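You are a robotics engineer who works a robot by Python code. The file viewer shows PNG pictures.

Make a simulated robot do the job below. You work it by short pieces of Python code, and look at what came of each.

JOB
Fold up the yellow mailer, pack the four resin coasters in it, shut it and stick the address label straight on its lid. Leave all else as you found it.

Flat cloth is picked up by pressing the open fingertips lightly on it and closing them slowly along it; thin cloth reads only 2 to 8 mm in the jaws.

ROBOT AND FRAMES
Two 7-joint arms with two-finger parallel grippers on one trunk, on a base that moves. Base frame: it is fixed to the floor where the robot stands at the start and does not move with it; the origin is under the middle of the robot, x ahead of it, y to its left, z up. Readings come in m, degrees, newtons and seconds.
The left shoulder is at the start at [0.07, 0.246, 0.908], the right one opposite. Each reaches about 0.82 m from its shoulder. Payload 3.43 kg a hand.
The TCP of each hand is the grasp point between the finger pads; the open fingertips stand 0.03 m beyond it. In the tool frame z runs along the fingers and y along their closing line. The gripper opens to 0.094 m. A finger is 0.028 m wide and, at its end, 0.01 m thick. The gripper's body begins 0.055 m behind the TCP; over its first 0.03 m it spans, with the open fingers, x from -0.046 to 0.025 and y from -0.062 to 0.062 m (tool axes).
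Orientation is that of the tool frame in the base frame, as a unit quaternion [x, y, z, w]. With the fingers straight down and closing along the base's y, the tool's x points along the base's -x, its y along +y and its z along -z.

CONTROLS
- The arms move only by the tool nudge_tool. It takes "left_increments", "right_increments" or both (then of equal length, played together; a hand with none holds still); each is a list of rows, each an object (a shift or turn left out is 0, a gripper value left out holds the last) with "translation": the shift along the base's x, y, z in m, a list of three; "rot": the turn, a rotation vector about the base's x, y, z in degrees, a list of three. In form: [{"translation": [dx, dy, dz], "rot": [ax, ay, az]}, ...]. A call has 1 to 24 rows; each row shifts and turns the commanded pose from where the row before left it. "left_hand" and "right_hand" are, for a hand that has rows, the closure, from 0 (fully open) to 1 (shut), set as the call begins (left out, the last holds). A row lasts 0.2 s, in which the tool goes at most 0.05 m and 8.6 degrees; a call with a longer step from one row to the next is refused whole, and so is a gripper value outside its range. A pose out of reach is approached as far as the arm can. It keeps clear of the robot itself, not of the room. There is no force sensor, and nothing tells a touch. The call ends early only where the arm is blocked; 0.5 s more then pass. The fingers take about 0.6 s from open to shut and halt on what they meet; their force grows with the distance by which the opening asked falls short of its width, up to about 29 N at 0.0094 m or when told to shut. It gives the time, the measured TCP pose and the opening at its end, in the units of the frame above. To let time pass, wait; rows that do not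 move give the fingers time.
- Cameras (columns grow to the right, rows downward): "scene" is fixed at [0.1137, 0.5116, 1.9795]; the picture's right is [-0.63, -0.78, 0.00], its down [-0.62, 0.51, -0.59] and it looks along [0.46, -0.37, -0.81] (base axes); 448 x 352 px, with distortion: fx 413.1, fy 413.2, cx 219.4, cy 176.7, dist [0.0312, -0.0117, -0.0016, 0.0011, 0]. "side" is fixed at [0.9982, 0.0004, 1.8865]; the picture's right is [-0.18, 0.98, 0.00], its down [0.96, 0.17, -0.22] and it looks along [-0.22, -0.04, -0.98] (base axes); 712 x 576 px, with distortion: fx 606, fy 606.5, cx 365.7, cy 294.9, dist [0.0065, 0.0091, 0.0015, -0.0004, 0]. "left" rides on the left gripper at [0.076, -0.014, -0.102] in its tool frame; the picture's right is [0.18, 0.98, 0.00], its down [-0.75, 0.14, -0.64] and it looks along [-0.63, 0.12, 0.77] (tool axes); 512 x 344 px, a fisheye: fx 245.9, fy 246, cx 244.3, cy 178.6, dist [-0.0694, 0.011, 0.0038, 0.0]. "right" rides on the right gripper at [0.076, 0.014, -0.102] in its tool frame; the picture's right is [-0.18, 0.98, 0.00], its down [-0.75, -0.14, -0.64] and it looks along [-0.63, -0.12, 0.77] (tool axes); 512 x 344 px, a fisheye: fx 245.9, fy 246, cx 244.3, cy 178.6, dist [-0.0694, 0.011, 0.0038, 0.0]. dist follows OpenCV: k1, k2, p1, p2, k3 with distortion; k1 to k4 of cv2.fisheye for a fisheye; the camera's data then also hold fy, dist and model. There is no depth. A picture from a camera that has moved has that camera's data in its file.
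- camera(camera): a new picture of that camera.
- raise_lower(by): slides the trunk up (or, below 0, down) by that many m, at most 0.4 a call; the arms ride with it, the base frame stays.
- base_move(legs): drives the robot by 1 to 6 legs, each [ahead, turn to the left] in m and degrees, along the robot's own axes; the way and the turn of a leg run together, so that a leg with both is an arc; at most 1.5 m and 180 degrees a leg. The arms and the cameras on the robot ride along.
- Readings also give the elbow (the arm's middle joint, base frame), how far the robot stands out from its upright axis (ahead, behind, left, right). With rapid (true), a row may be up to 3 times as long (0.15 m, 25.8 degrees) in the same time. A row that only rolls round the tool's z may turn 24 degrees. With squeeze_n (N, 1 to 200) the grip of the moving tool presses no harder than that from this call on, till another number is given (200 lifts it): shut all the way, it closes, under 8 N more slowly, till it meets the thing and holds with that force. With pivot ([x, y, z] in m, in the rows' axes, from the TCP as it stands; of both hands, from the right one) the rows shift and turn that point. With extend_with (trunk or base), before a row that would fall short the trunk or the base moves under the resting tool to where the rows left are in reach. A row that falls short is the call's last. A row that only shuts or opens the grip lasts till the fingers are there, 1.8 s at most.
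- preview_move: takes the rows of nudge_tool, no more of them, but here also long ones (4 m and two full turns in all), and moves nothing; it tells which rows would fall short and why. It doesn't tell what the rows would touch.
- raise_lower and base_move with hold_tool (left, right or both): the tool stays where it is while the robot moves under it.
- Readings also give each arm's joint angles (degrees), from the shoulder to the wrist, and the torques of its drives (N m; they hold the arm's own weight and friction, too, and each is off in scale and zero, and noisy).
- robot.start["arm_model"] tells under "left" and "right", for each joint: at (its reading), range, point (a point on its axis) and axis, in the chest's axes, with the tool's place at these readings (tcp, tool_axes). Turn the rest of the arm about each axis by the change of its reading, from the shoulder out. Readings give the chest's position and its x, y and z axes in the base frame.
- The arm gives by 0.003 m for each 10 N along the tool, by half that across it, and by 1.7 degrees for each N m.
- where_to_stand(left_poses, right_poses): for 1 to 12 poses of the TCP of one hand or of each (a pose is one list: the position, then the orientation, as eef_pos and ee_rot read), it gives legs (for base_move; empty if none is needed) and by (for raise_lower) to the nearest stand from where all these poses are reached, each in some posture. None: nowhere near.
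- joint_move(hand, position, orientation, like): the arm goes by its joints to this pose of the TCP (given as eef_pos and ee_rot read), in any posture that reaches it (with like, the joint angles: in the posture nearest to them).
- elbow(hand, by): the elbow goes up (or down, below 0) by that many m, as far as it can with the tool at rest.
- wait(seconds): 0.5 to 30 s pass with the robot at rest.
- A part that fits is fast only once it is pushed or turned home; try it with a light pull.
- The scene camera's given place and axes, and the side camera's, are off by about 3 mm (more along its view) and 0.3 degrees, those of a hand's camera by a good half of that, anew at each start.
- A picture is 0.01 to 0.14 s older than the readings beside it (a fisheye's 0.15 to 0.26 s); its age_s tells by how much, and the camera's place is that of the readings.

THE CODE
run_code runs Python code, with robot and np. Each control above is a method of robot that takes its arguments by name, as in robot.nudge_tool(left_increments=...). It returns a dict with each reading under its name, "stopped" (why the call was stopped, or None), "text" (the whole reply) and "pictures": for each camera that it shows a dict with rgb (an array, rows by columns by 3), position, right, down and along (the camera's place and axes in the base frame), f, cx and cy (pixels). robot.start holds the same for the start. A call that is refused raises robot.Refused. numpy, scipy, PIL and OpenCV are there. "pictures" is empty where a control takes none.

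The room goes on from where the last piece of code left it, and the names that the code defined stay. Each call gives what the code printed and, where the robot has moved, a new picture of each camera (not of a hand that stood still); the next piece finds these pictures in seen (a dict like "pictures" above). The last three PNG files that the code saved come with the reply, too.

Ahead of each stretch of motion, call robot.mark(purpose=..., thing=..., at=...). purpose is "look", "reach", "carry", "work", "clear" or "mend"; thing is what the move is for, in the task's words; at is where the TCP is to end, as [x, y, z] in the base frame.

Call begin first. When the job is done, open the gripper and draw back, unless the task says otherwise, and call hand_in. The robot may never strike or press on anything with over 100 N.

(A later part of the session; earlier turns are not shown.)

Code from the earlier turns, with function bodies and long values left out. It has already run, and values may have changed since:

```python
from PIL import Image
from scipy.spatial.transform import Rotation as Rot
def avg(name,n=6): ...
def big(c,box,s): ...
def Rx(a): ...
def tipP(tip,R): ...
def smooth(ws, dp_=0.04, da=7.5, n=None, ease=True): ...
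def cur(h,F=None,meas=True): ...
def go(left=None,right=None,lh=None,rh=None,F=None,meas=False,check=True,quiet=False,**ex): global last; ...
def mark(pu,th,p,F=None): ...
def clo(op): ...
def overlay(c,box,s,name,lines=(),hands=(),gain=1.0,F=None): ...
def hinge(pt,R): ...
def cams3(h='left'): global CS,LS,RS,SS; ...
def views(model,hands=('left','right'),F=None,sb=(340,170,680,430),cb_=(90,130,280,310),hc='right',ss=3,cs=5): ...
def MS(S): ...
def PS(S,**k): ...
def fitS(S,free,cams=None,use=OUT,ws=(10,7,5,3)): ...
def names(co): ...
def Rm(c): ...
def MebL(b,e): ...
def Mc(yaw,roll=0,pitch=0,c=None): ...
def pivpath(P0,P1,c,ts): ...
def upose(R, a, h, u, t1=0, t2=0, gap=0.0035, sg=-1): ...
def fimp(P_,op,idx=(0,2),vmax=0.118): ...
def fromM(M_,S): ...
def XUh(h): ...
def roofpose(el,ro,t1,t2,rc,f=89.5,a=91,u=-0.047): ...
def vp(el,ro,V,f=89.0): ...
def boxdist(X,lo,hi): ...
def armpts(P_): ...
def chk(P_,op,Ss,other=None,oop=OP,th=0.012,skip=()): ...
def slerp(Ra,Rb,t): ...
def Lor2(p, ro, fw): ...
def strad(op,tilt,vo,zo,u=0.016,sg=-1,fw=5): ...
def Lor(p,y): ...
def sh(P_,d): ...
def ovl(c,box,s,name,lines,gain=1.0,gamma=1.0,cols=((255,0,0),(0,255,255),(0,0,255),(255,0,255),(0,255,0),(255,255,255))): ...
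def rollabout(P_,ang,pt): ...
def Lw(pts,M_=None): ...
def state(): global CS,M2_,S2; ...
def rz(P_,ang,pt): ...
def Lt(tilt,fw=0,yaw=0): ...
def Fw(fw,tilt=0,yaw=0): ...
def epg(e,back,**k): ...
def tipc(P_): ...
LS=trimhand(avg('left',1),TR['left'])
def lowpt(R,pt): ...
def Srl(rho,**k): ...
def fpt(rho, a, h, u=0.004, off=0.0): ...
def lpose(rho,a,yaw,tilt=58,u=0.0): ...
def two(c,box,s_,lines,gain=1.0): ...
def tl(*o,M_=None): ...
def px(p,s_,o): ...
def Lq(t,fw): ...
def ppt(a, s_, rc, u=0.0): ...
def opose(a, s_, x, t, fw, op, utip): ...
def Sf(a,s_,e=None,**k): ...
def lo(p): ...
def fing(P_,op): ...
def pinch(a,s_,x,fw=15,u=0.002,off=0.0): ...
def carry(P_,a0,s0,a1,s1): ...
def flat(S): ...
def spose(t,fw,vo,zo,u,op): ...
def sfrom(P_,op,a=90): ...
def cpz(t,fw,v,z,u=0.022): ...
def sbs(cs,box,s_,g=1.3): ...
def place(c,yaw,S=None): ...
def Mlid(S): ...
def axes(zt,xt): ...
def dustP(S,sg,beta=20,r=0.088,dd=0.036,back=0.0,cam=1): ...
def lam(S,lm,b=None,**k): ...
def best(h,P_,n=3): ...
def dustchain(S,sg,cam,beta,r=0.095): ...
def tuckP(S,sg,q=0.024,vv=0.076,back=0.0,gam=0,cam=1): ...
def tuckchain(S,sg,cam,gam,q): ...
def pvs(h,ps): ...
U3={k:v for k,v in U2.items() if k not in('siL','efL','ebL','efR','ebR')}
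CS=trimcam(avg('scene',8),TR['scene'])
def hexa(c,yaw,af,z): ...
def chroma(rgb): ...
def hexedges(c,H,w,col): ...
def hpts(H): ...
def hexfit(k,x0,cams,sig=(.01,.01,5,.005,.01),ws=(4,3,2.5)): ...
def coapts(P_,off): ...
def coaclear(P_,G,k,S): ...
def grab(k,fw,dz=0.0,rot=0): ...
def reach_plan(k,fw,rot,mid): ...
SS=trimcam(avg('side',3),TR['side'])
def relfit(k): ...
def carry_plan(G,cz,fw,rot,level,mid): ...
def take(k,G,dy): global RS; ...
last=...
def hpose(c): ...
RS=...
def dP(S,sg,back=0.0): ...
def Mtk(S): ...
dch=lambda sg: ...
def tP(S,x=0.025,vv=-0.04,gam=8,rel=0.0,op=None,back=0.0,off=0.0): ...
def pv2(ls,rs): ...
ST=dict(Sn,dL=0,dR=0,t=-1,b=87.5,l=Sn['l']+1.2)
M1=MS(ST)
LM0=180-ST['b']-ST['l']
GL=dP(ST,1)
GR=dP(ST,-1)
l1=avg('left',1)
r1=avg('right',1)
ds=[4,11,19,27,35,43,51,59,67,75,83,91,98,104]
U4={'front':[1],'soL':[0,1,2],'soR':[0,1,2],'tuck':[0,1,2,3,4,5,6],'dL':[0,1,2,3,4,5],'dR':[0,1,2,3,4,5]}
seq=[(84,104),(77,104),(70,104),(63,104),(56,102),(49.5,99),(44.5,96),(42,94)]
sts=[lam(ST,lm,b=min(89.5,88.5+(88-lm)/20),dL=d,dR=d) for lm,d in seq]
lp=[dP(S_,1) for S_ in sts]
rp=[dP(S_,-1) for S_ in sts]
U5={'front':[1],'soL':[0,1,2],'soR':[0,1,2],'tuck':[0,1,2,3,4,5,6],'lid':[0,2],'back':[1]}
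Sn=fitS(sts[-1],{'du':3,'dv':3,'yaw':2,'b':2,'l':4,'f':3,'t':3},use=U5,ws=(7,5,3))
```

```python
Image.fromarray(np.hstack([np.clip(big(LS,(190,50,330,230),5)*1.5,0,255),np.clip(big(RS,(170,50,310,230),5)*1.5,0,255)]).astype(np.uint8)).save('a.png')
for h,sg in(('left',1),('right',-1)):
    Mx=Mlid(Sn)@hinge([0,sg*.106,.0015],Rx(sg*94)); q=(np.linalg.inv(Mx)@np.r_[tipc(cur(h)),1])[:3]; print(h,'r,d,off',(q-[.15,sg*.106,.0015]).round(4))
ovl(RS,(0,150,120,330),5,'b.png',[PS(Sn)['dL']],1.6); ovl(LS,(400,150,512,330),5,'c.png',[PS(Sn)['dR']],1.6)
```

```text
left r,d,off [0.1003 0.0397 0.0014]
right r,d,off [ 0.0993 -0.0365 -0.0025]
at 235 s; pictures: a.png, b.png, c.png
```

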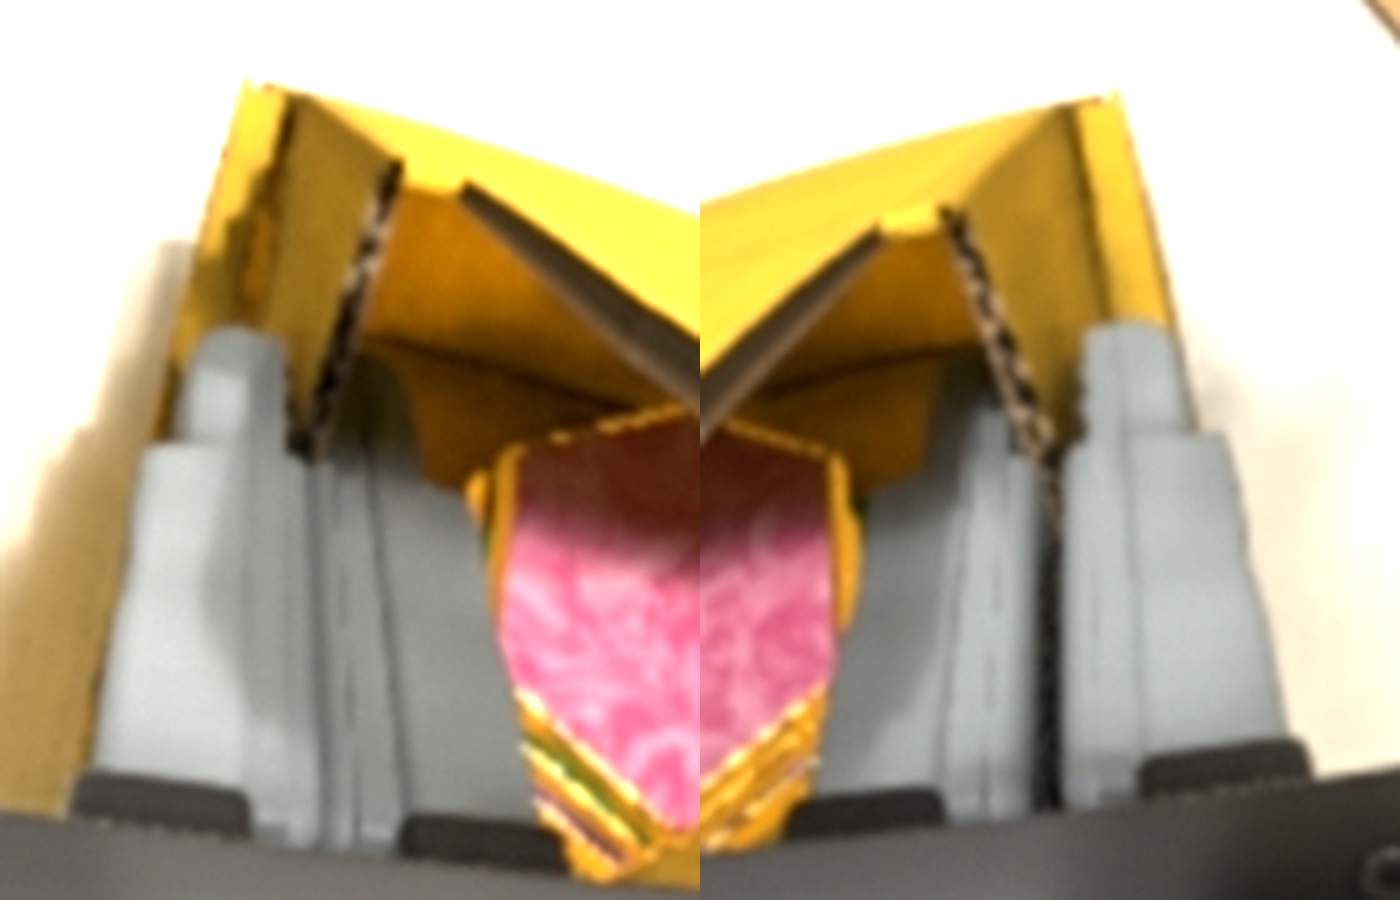

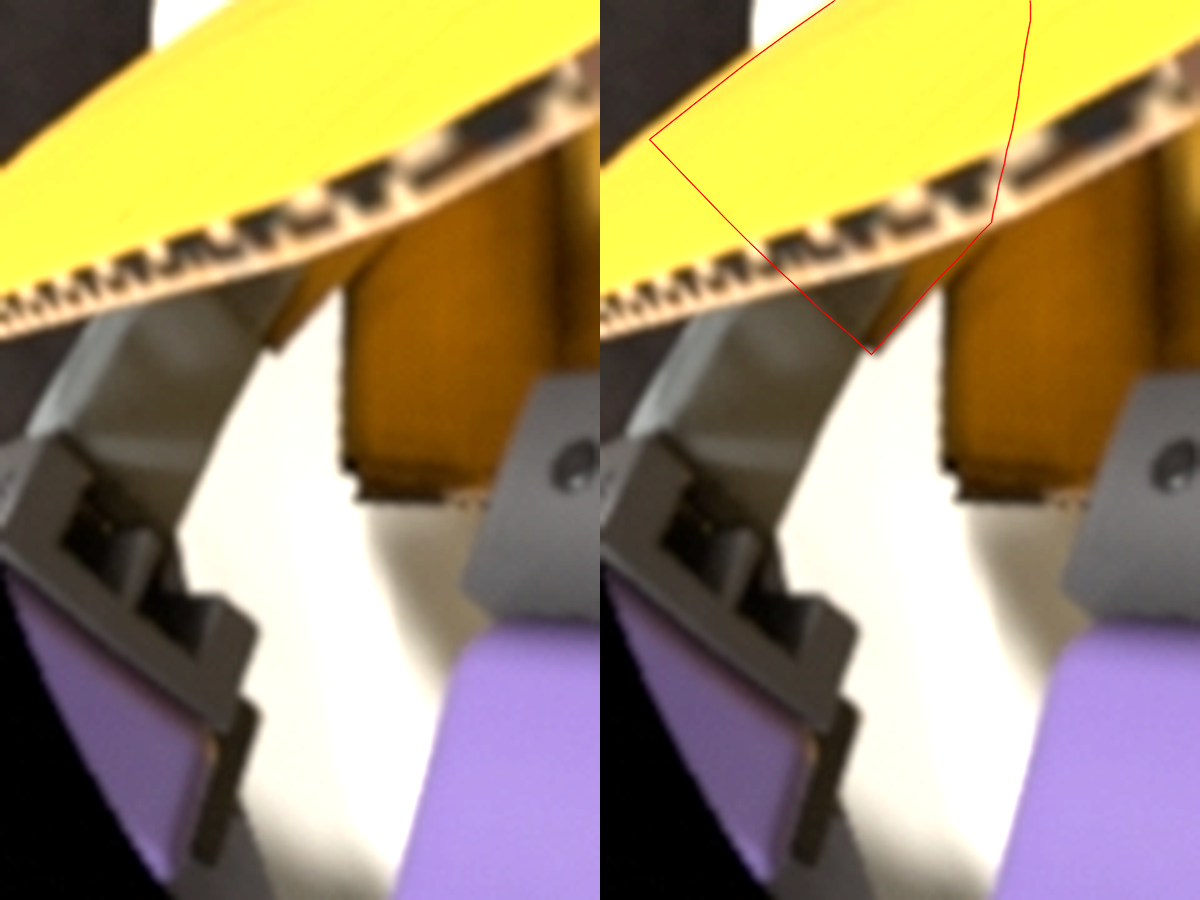

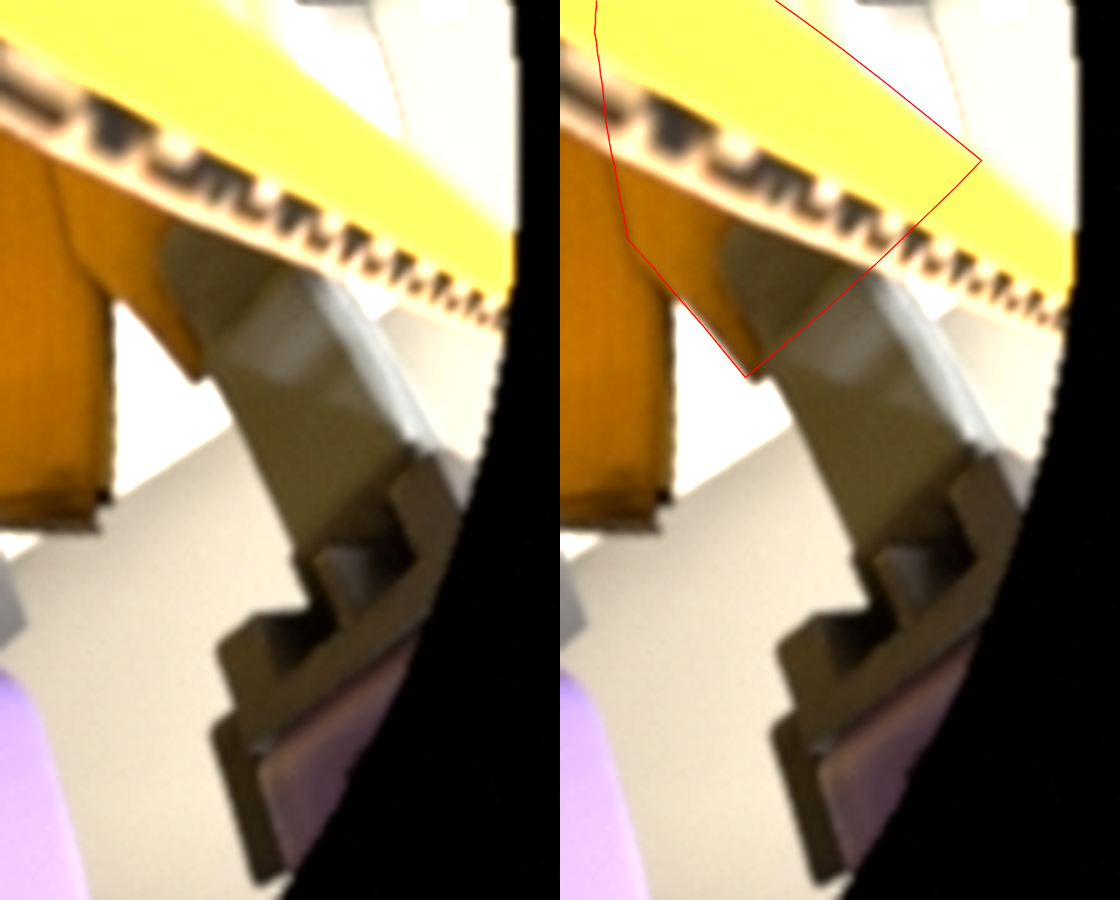

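```python
ST=dict(Sn,t=0,dL=94,dR=90); M1=MS(ST); iM1=np.linalg.inv(M1); RB=M1[:3,:3]; LM=180-ST['b']-ST['l']; print(LM)
Rc=cur('right',meas=False); Lm=cur('left'); ax=-Rc[1][:,2]
TG=tP(ST,x=0.027); Tpre=tP(ST,x=0.027,back=0.040)
Ml_=Mlid(ST); lidp=lambda r,v,d:(Ml_@np.array([.15+r,v,.0015+d,1]))[:3]
rw=[Rc,(Rc[0]+0.036*ax,Rc[1]),tipP(lidp(0.178,-0.085,0.048),slerp(Rc[1],TG[1],0.35)),tipP(lidp(0.222,-0.058,0.036),slerp(Rc[1],TG[1],0.72)),tipP(lidp(0.233,-0.046,0.010),slerp(Rc[1],TG[1],0.95)),Tpre]
rp=[Rc]+smooth(rw,dp_=0.035)
for Q_ in rp+[TG]: print(((np.linalg.inv(Ml_)@np.r_[tipc(Q_),1])[:3]-[.15,0,.0015]).round(3),chk(Q_,0.03,[ST],other=Lm,oop=0.004,th=0.01))
print(pvs('right',rp+[TG]))
```

```text
42.80149856649441
[ 0.096 -0.106  0.036] []
[ 0.119 -0.106  0.041] []
[ 0.147 -0.102  0.045] []
[ 0.157 -0.098  0.047] []
[ 0.164 -0.094  0.048] []
[ 0.17  -0.09   0.048] []
[ 0.177 -0.085  0.048] []
[ 0.187 -0.08   0.047] []
[ 0.197 -0.074  0.046] []
[ 0.207 -0.068  0.043] []
[ 0.215 -0.062  0.04 ] []
[ 0.223 -0.057  0.035] []
[ 0.229 -0.053  0.028] []
[ 0.232 -0.048  0.018] ['other 28']
[ 0.232 -0.046  0.008] ['other 27']
[ 0.228 -0.046  0.   ] ['other 29']
[ 0.188 -0.04   0.   ] ['other 21']
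every row is in reach
at 235 s; pictures: scene, side
```

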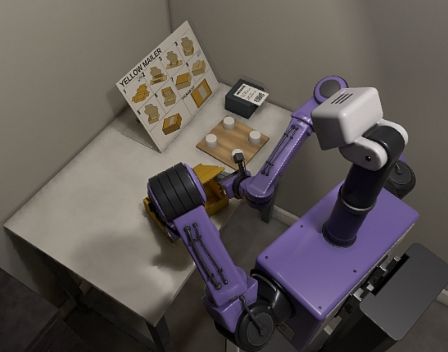

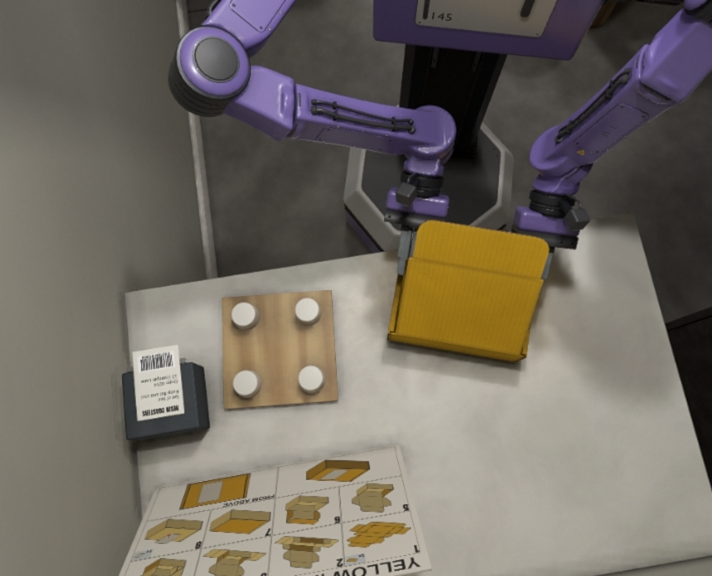

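```python
cams3()
views(flat(PS(ST)) if False else [], hc='left')
print(cur('left'),cur('right'))
for P_ in rp: print(P_[0].round(3), P_[1][:,2].round(2))
```

```text
(array([0.00457332, 0.01352682, 0.1319    ]), array([[ 0.52677349, -0.15589463,  0.83558755],
       [-0.04073611, -0.98653814, -0.15837634],
       [ 0.84902901,  0.04938987, -0.52603269]])) (array([-0.03818985, -0.18933247,  0.1334    ]), array([[ 0.50271384, -0.23474005,  0.83197109],
       [-0.16754217, -0.97063355, -0.17262716],
       [ 0.84806156, -0.05260818, -0.52727978]]))
[-0.035 -0.19   0.131] [ 0.83 -0.18 -0.53]
[-0.055 -0.186  0.143] [ 0.83 -0.18 -0.53]
[-0.077 -0.177  0.16 ] [ 0.83 -0.17 -0.53]
[-0.085 -0.171  0.166] [ 0.83 -0.15 -0.53]
[-0.089 -0.167  0.17 ] [ 0.83 -0.13 -0.54]
[-0.093 -0.162  0.174] [ 0.83 -0.11 -0.55]
[-0.097 -0.157  0.179] [ 0.82 -0.09 -0.56]
[-0.102 -0.151  0.187] [ 0.82 -0.08 -0.57]
[-0.106 -0.144  0.195] [ 0.81 -0.07 -0.58]
[-0.11  -0.137  0.204] [ 0.8  -0.05 -0.59]
[-0.113 -0.131  0.212] [ 0.79 -0.04 -0.61]
[-0.114 -0.126  0.221] [ 0.78 -0.03 -0.62]
[-0.112 -0.122  0.231] [ 0.77 -0.03 -0.64]
[-0.107 -0.119  0.241] [ 0.76 -0.02 -0.65]
[-0.099 -0.118  0.249] [ 0.75 -0.02 -0.67]
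[-0.09  -0.12   0.252] [ 0.74 -0.02 -0.67]
at 235 s; pictures: a.png, b.png, c.png
```

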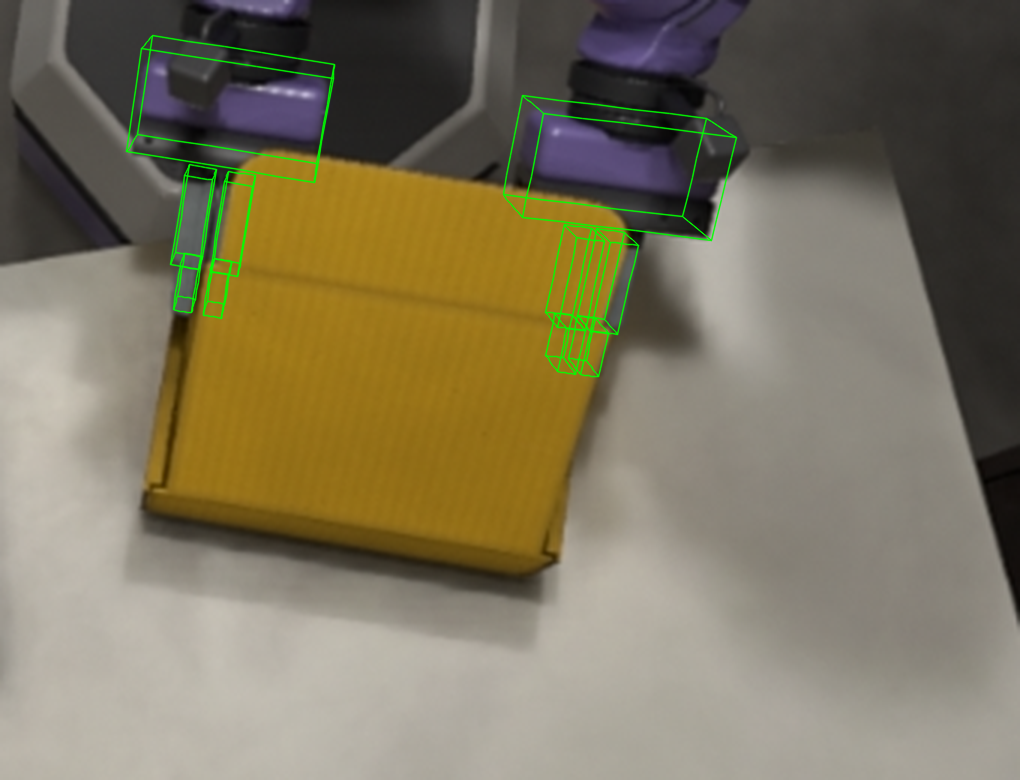

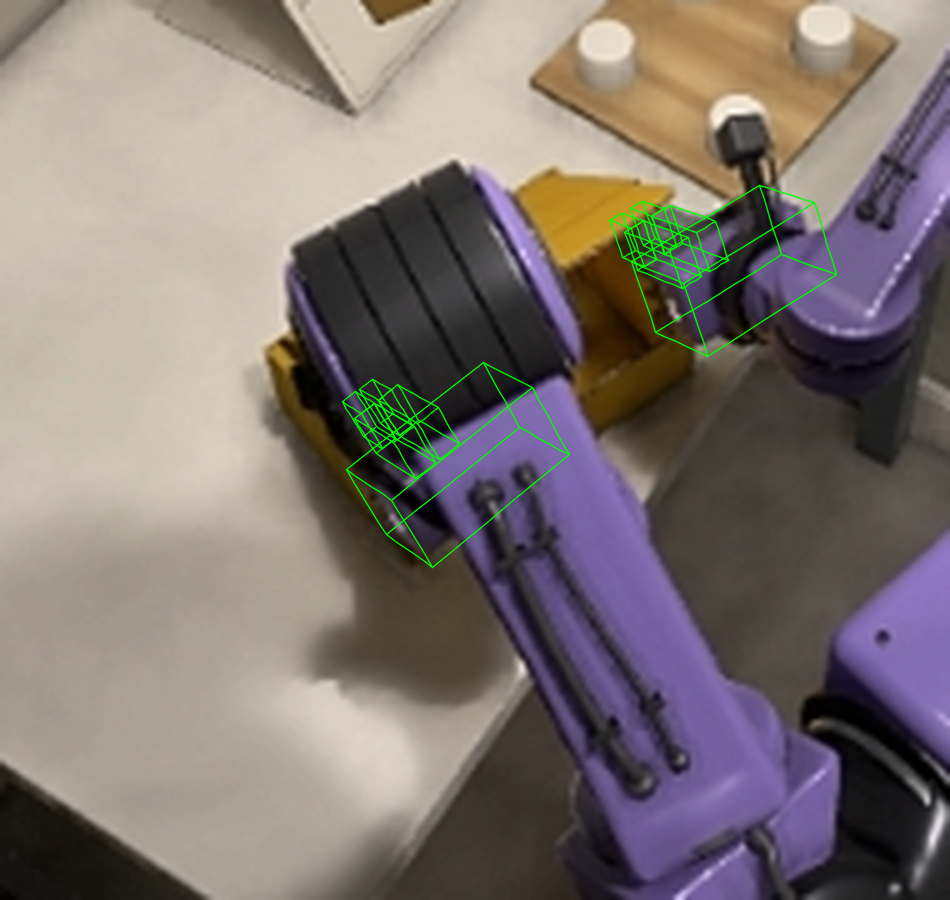

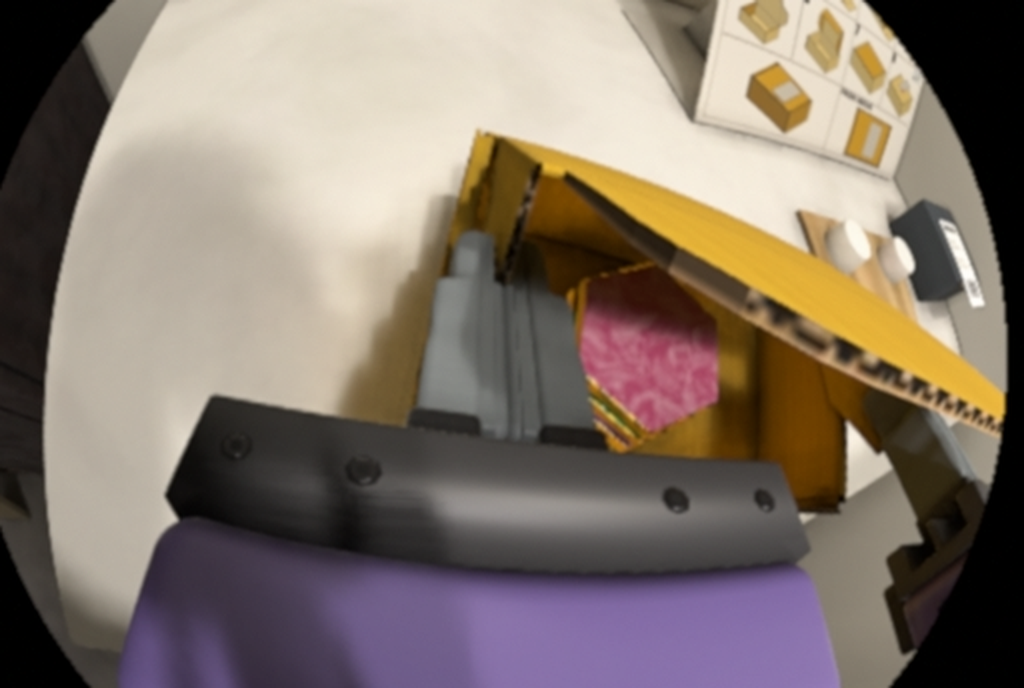

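```python
mark('reach','tuck flap of the yellow mailer',TG[0])
go(left=[cur('left',meas=False)],lh=1,squeeze_n=200,quiet=True)
print(last['left_opening'],last['right_opening'])
if last['left_opening']>0.0015:
    go(right=rp,rh=clo(0.03),squeeze_n=200)
    cams3()
    S2=fitS(ST,dict(l=6,t=6,du=4,dv=4,yaw=2,b=3),use=U5)
    views([],hc='right')
```

```text
0.0025 0.0066
t 239.5 stopped None
left box [0.005  0.0137 0.1321] z [ 0.84 -0.15 -0.53] x [ 0.53 -0.04  0.85] open 0.0022 [139.2, -1.4, 20.4, 134.7, 5.4, 66.2, 149.1]
right box [-0.0899 -0.1211  0.2502] z [ 0.74 -0.02 -0.67] x [0.12 0.99 0.1 ] open 0.0292 [129.8, 21.6, 67.6, 134.0, 39.2, 86.3, 4.5]
base [0.227, 0.0562, 3.6] chest z 1.1529
 err right [-0.1 -1.3 -1.6] [ 0.1 -0.  -0.2]
{'l': 43.1, 't': -0.6, 'du': 37.9, 'dv': -80.3, 'yaw': -11.7, 'b': 93.2} [65, 48, 78, 13] 0.41
at 239 s; pictures: scene, right, side, a.png, b.png, c.png
```

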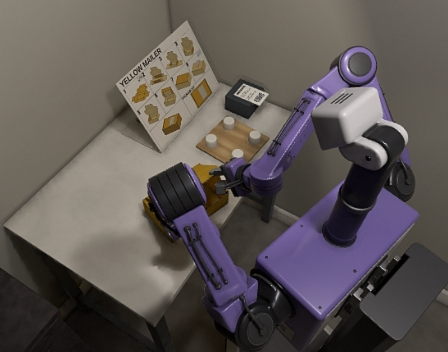

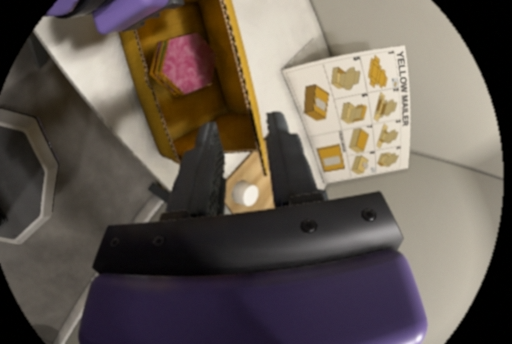

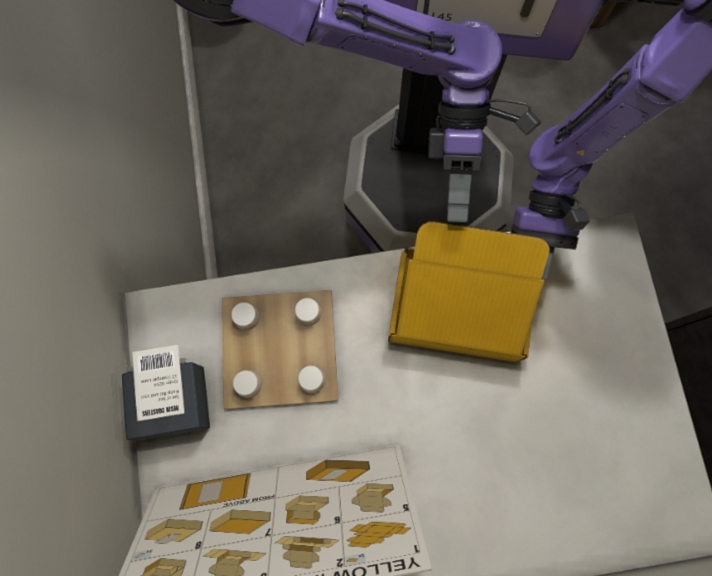

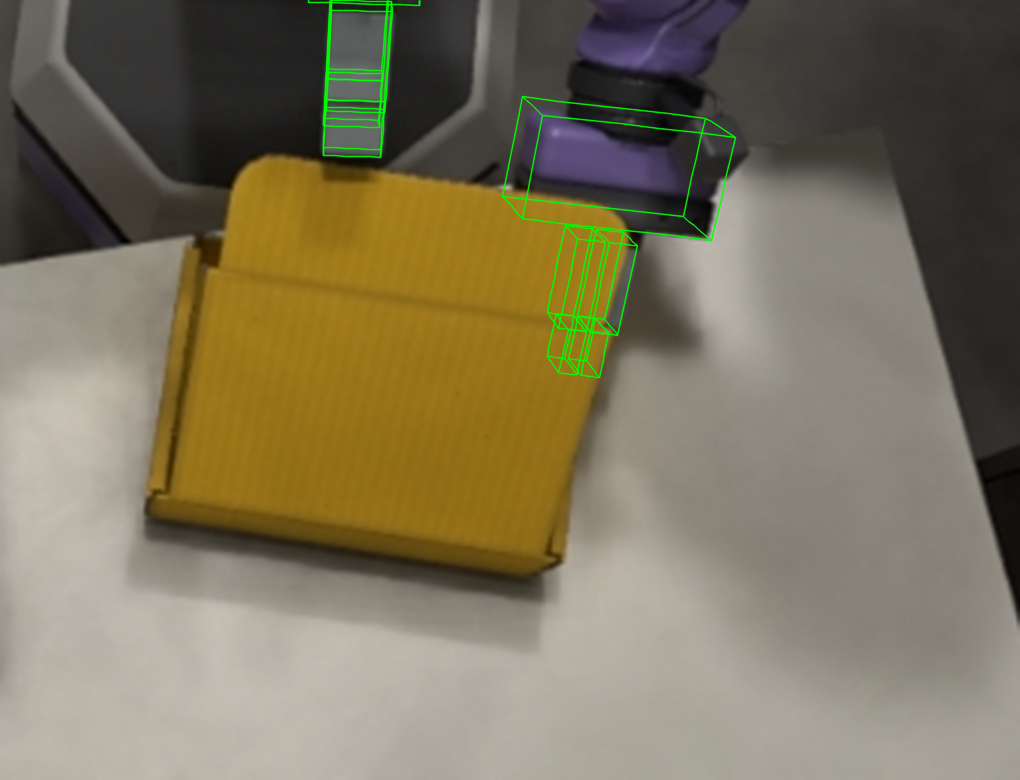

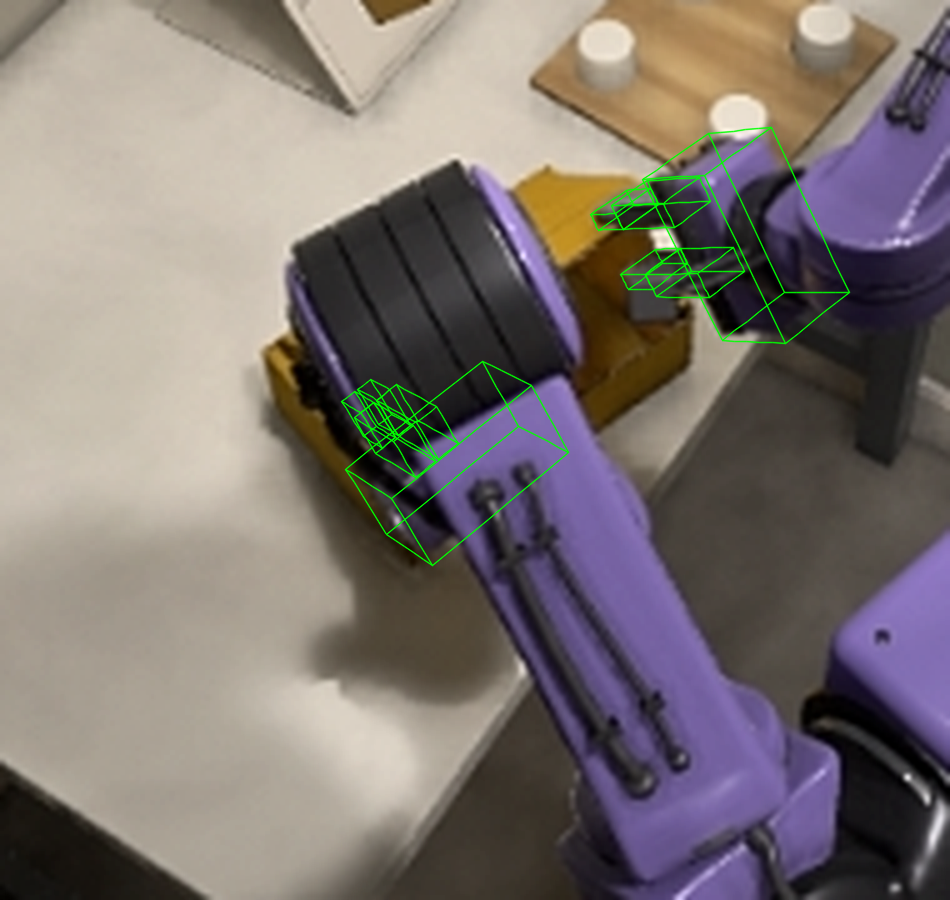

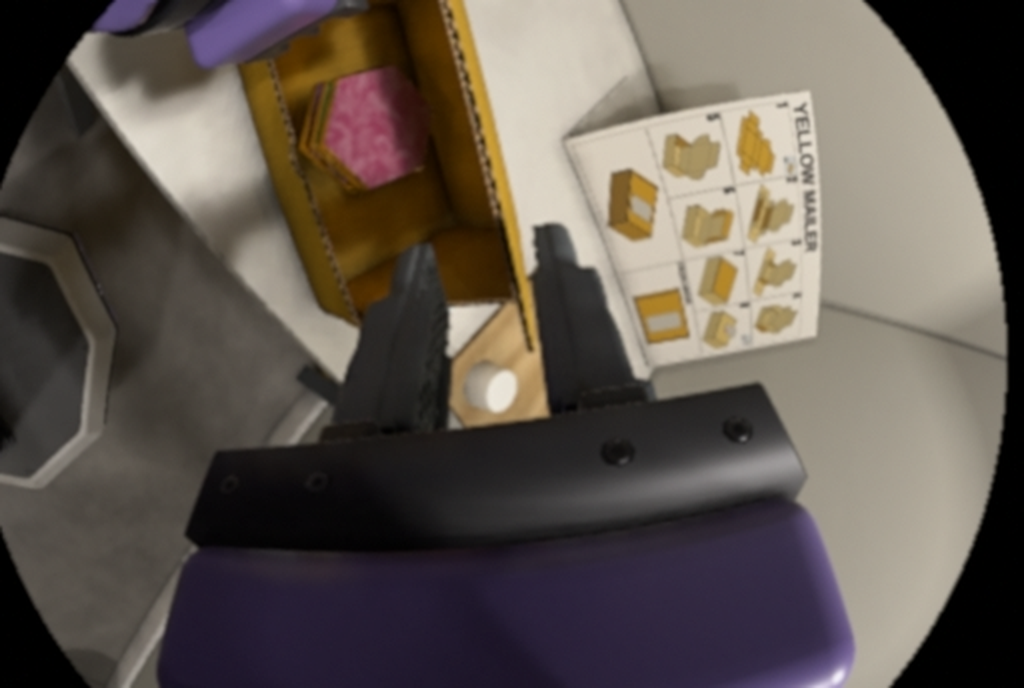

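```python
S2=fitS(S2,dict(l=4,t=4,du=3,dv=3,yaw=2,b=3,f=3),use=U5)
print('lam',180-S2['b']-S2['l'])
Pn=PS(S2); print(list(Pn.keys()))
ln=[np.vstack([Pn[k],Pn[k][:1]]) for k in Pn if k in ('lid','tuck','front','back','dL','dR','dustL','dustR')]
ovl(RS,(100,0,340,220),4,'a.png',ln)
ovl(SS,(370,190,590,380),4,'b.png',ln)
P0=cur('right'); Mt=Mtk(S2)
for vv in (-0.08,-0.04,0.0):
    e=(Mt@np.array([.365,vv,.0015,1]))[:3]; print(vv,e.round(4),(P0[1].T@(e-P0[0])*1000).round(1))
TG2=tP(S2,x=0.027); print(TG2[0]-TG[0], np.degrees(Rot.from_matrix(TG2[1]@TG[1].T).magnitude()))
```

```text
{'l': 44.0, 't': -0.5, 'du': 36.7, 'dv': -79.8, 'yaw': -11.7, 'b': 92.3, 'f': 86.3} [65, 46, 81, 12] 0.3
lam 43.68904162811332
['bot', 'front', 'back', 'lid', 'tuck', 'efL', 'ebL', 'dL', 'soL', 'siL', 'efR', 'ebR', 'dR', 'soR', 'siR']
-0.08 [-0.0629 -0.1563  0.2259] [-33.9   5.4  37.2]
-0.04 [-0.0547 -0.1171  0.2259] [ 5.7  4.9 42.3]
0.0 [-0.0466 -0.078   0.2259] [45.4  4.3 47.3]
[ 0.00273827 -0.00016264  0.00287178] 1.6878921253370567
at 239 s; pictures: a.png, b.png
```

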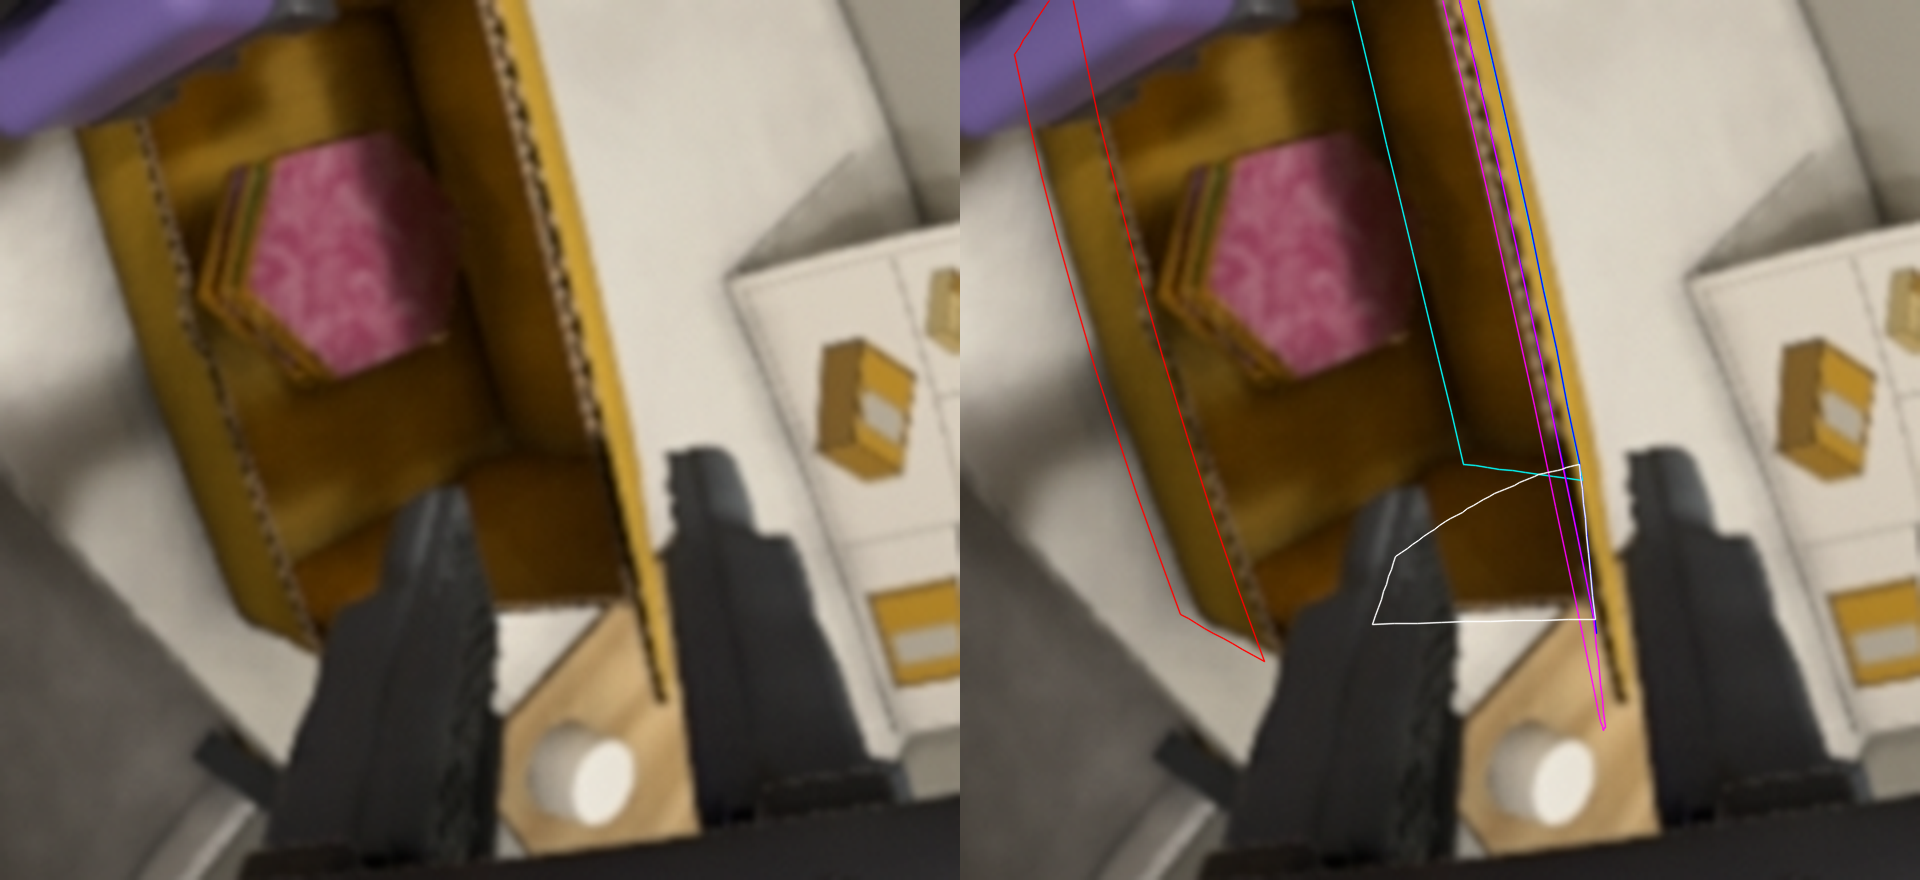

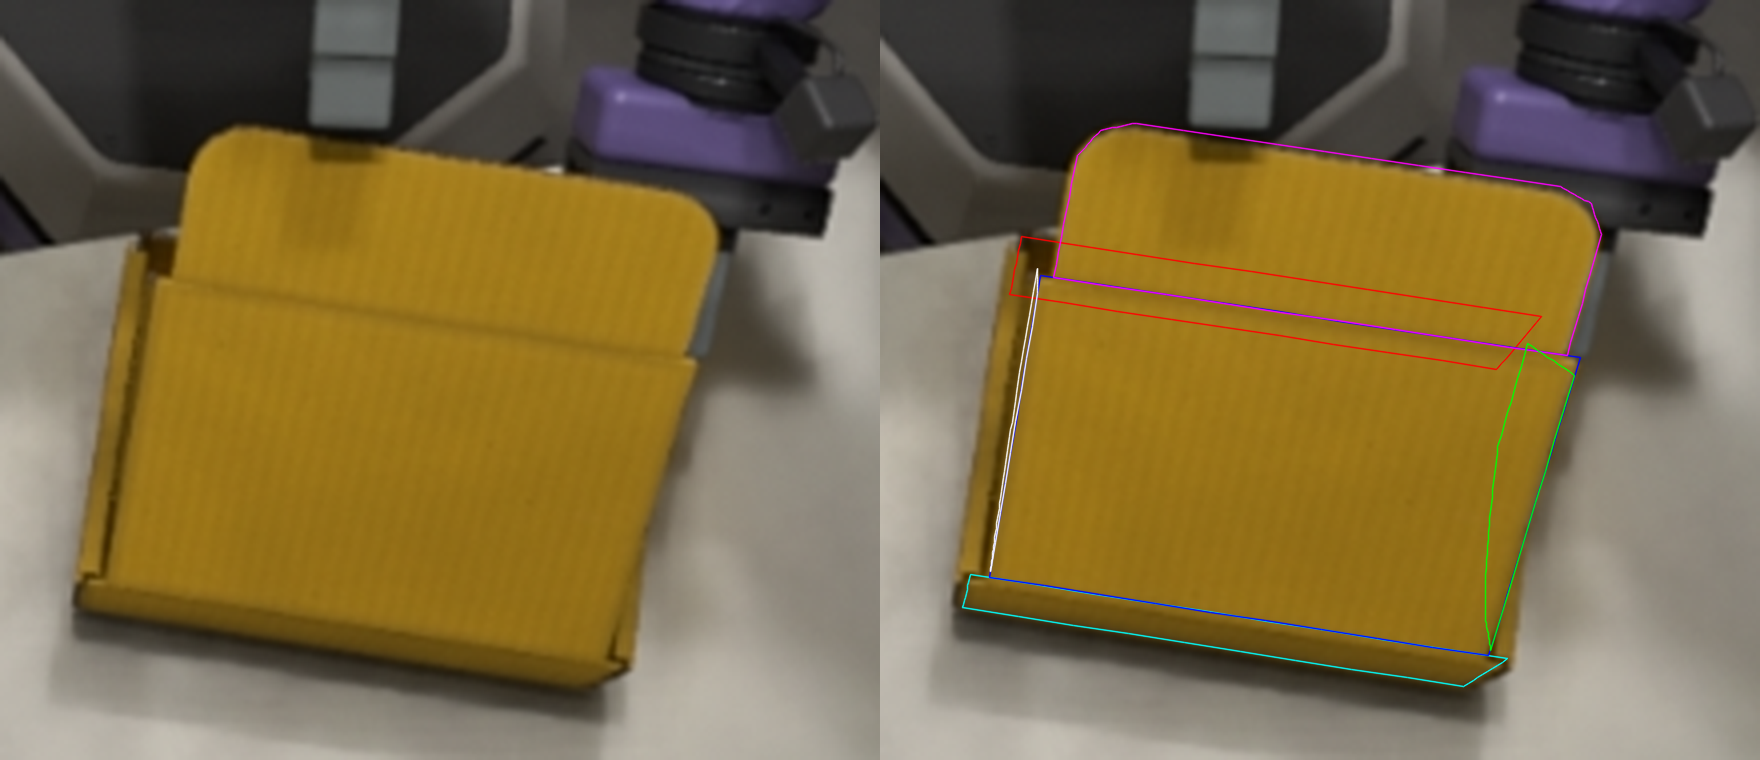

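```python
ST=S2; LM=180-ST['b']-ST['l']
TG=tP(ST,x=0.027,off=0.001)
print(chk(TG,0.03,[ST],cur('left'),0.003,skip=('tuck',)))
pp=smooth([cur('right',meas=False),TG],0.02,6)
print(len(pp),pvs('right',pp))
for tt in (40,52,60,65,70,75):
    print(tt,pvs('right',[TG]+[tP(lam(ST,44,t=t_),x=0.027) for t_ in np.linspace(0,tt,6)[1:]]))
```

```text
['other 24']
3 every row is in reach
40 every row is in reach
52 every row is in reach
60 every row is in reach
65 every row is in reach
70 every row is in reach
75 every row is in reach
at 239 s; pictures: scene, side
```

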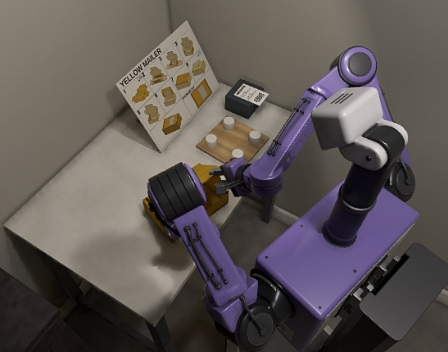

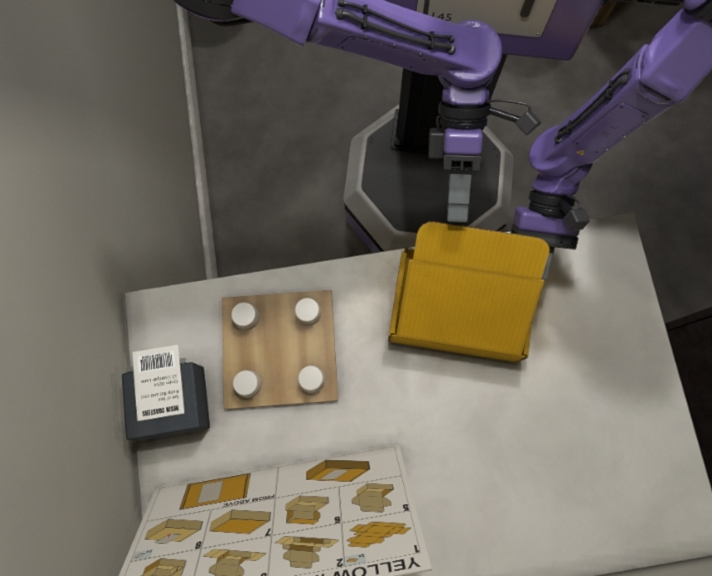

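```python
mark('reach','tuck flap of the yellow mailer',TG[0])
go(right=pp,quiet=True)
go(right=[TG],rh=1,squeeze_n=200)
cams3()
S2=fitS(ST,dict(l=4,t=4,du=3,dv=3,yaw=2,b=3),use=U5)
Pn=PS(S2); ln=[np.vstack([Pn[k],Pn[k][:1]]) for k in ('lid','tuck','front','back','dL','dR')]
ovl(RS,(100,0,340,220),4,'a.png',ln)
ovl(SS,(370,190,590,380),4,'b.png',ln)
print(180-S2['b']-S2['l'])
```

```text
t 241.0 stopped None
left box [0.005  0.0137 0.1322] z [ 0.84 -0.15 -0.53] x [ 0.53 -0.04  0.85] open 0.0022 [139.3, -1.3, 20.4, 134.6, 5.5, 66.2, 149.1]
right box [-0.0567 -0.1228  0.2266] z [ 0.72 -0.01 -0.69] x [0.11 0.99 0.1 ] open 0.005 [125.3, 21.0, 64.3, 128.5, 37.1, 81.3, 3.0]
base [0.2269, 0.0562, 3.6] chest z 1.153
 err right [ 0.1 -1.8 -1.9] [ 0.1  0.1 -0.2]
{'l': 44.6, 't': -2.6, 'du': 37.0, 'dv': -79.8, 'yaw': -11.7, 'b': 92.0} [63, 44, 75, 37] 0.45
43.472450860941564
at 241 s; pictures: scene, right, side, a.png, b.png
```

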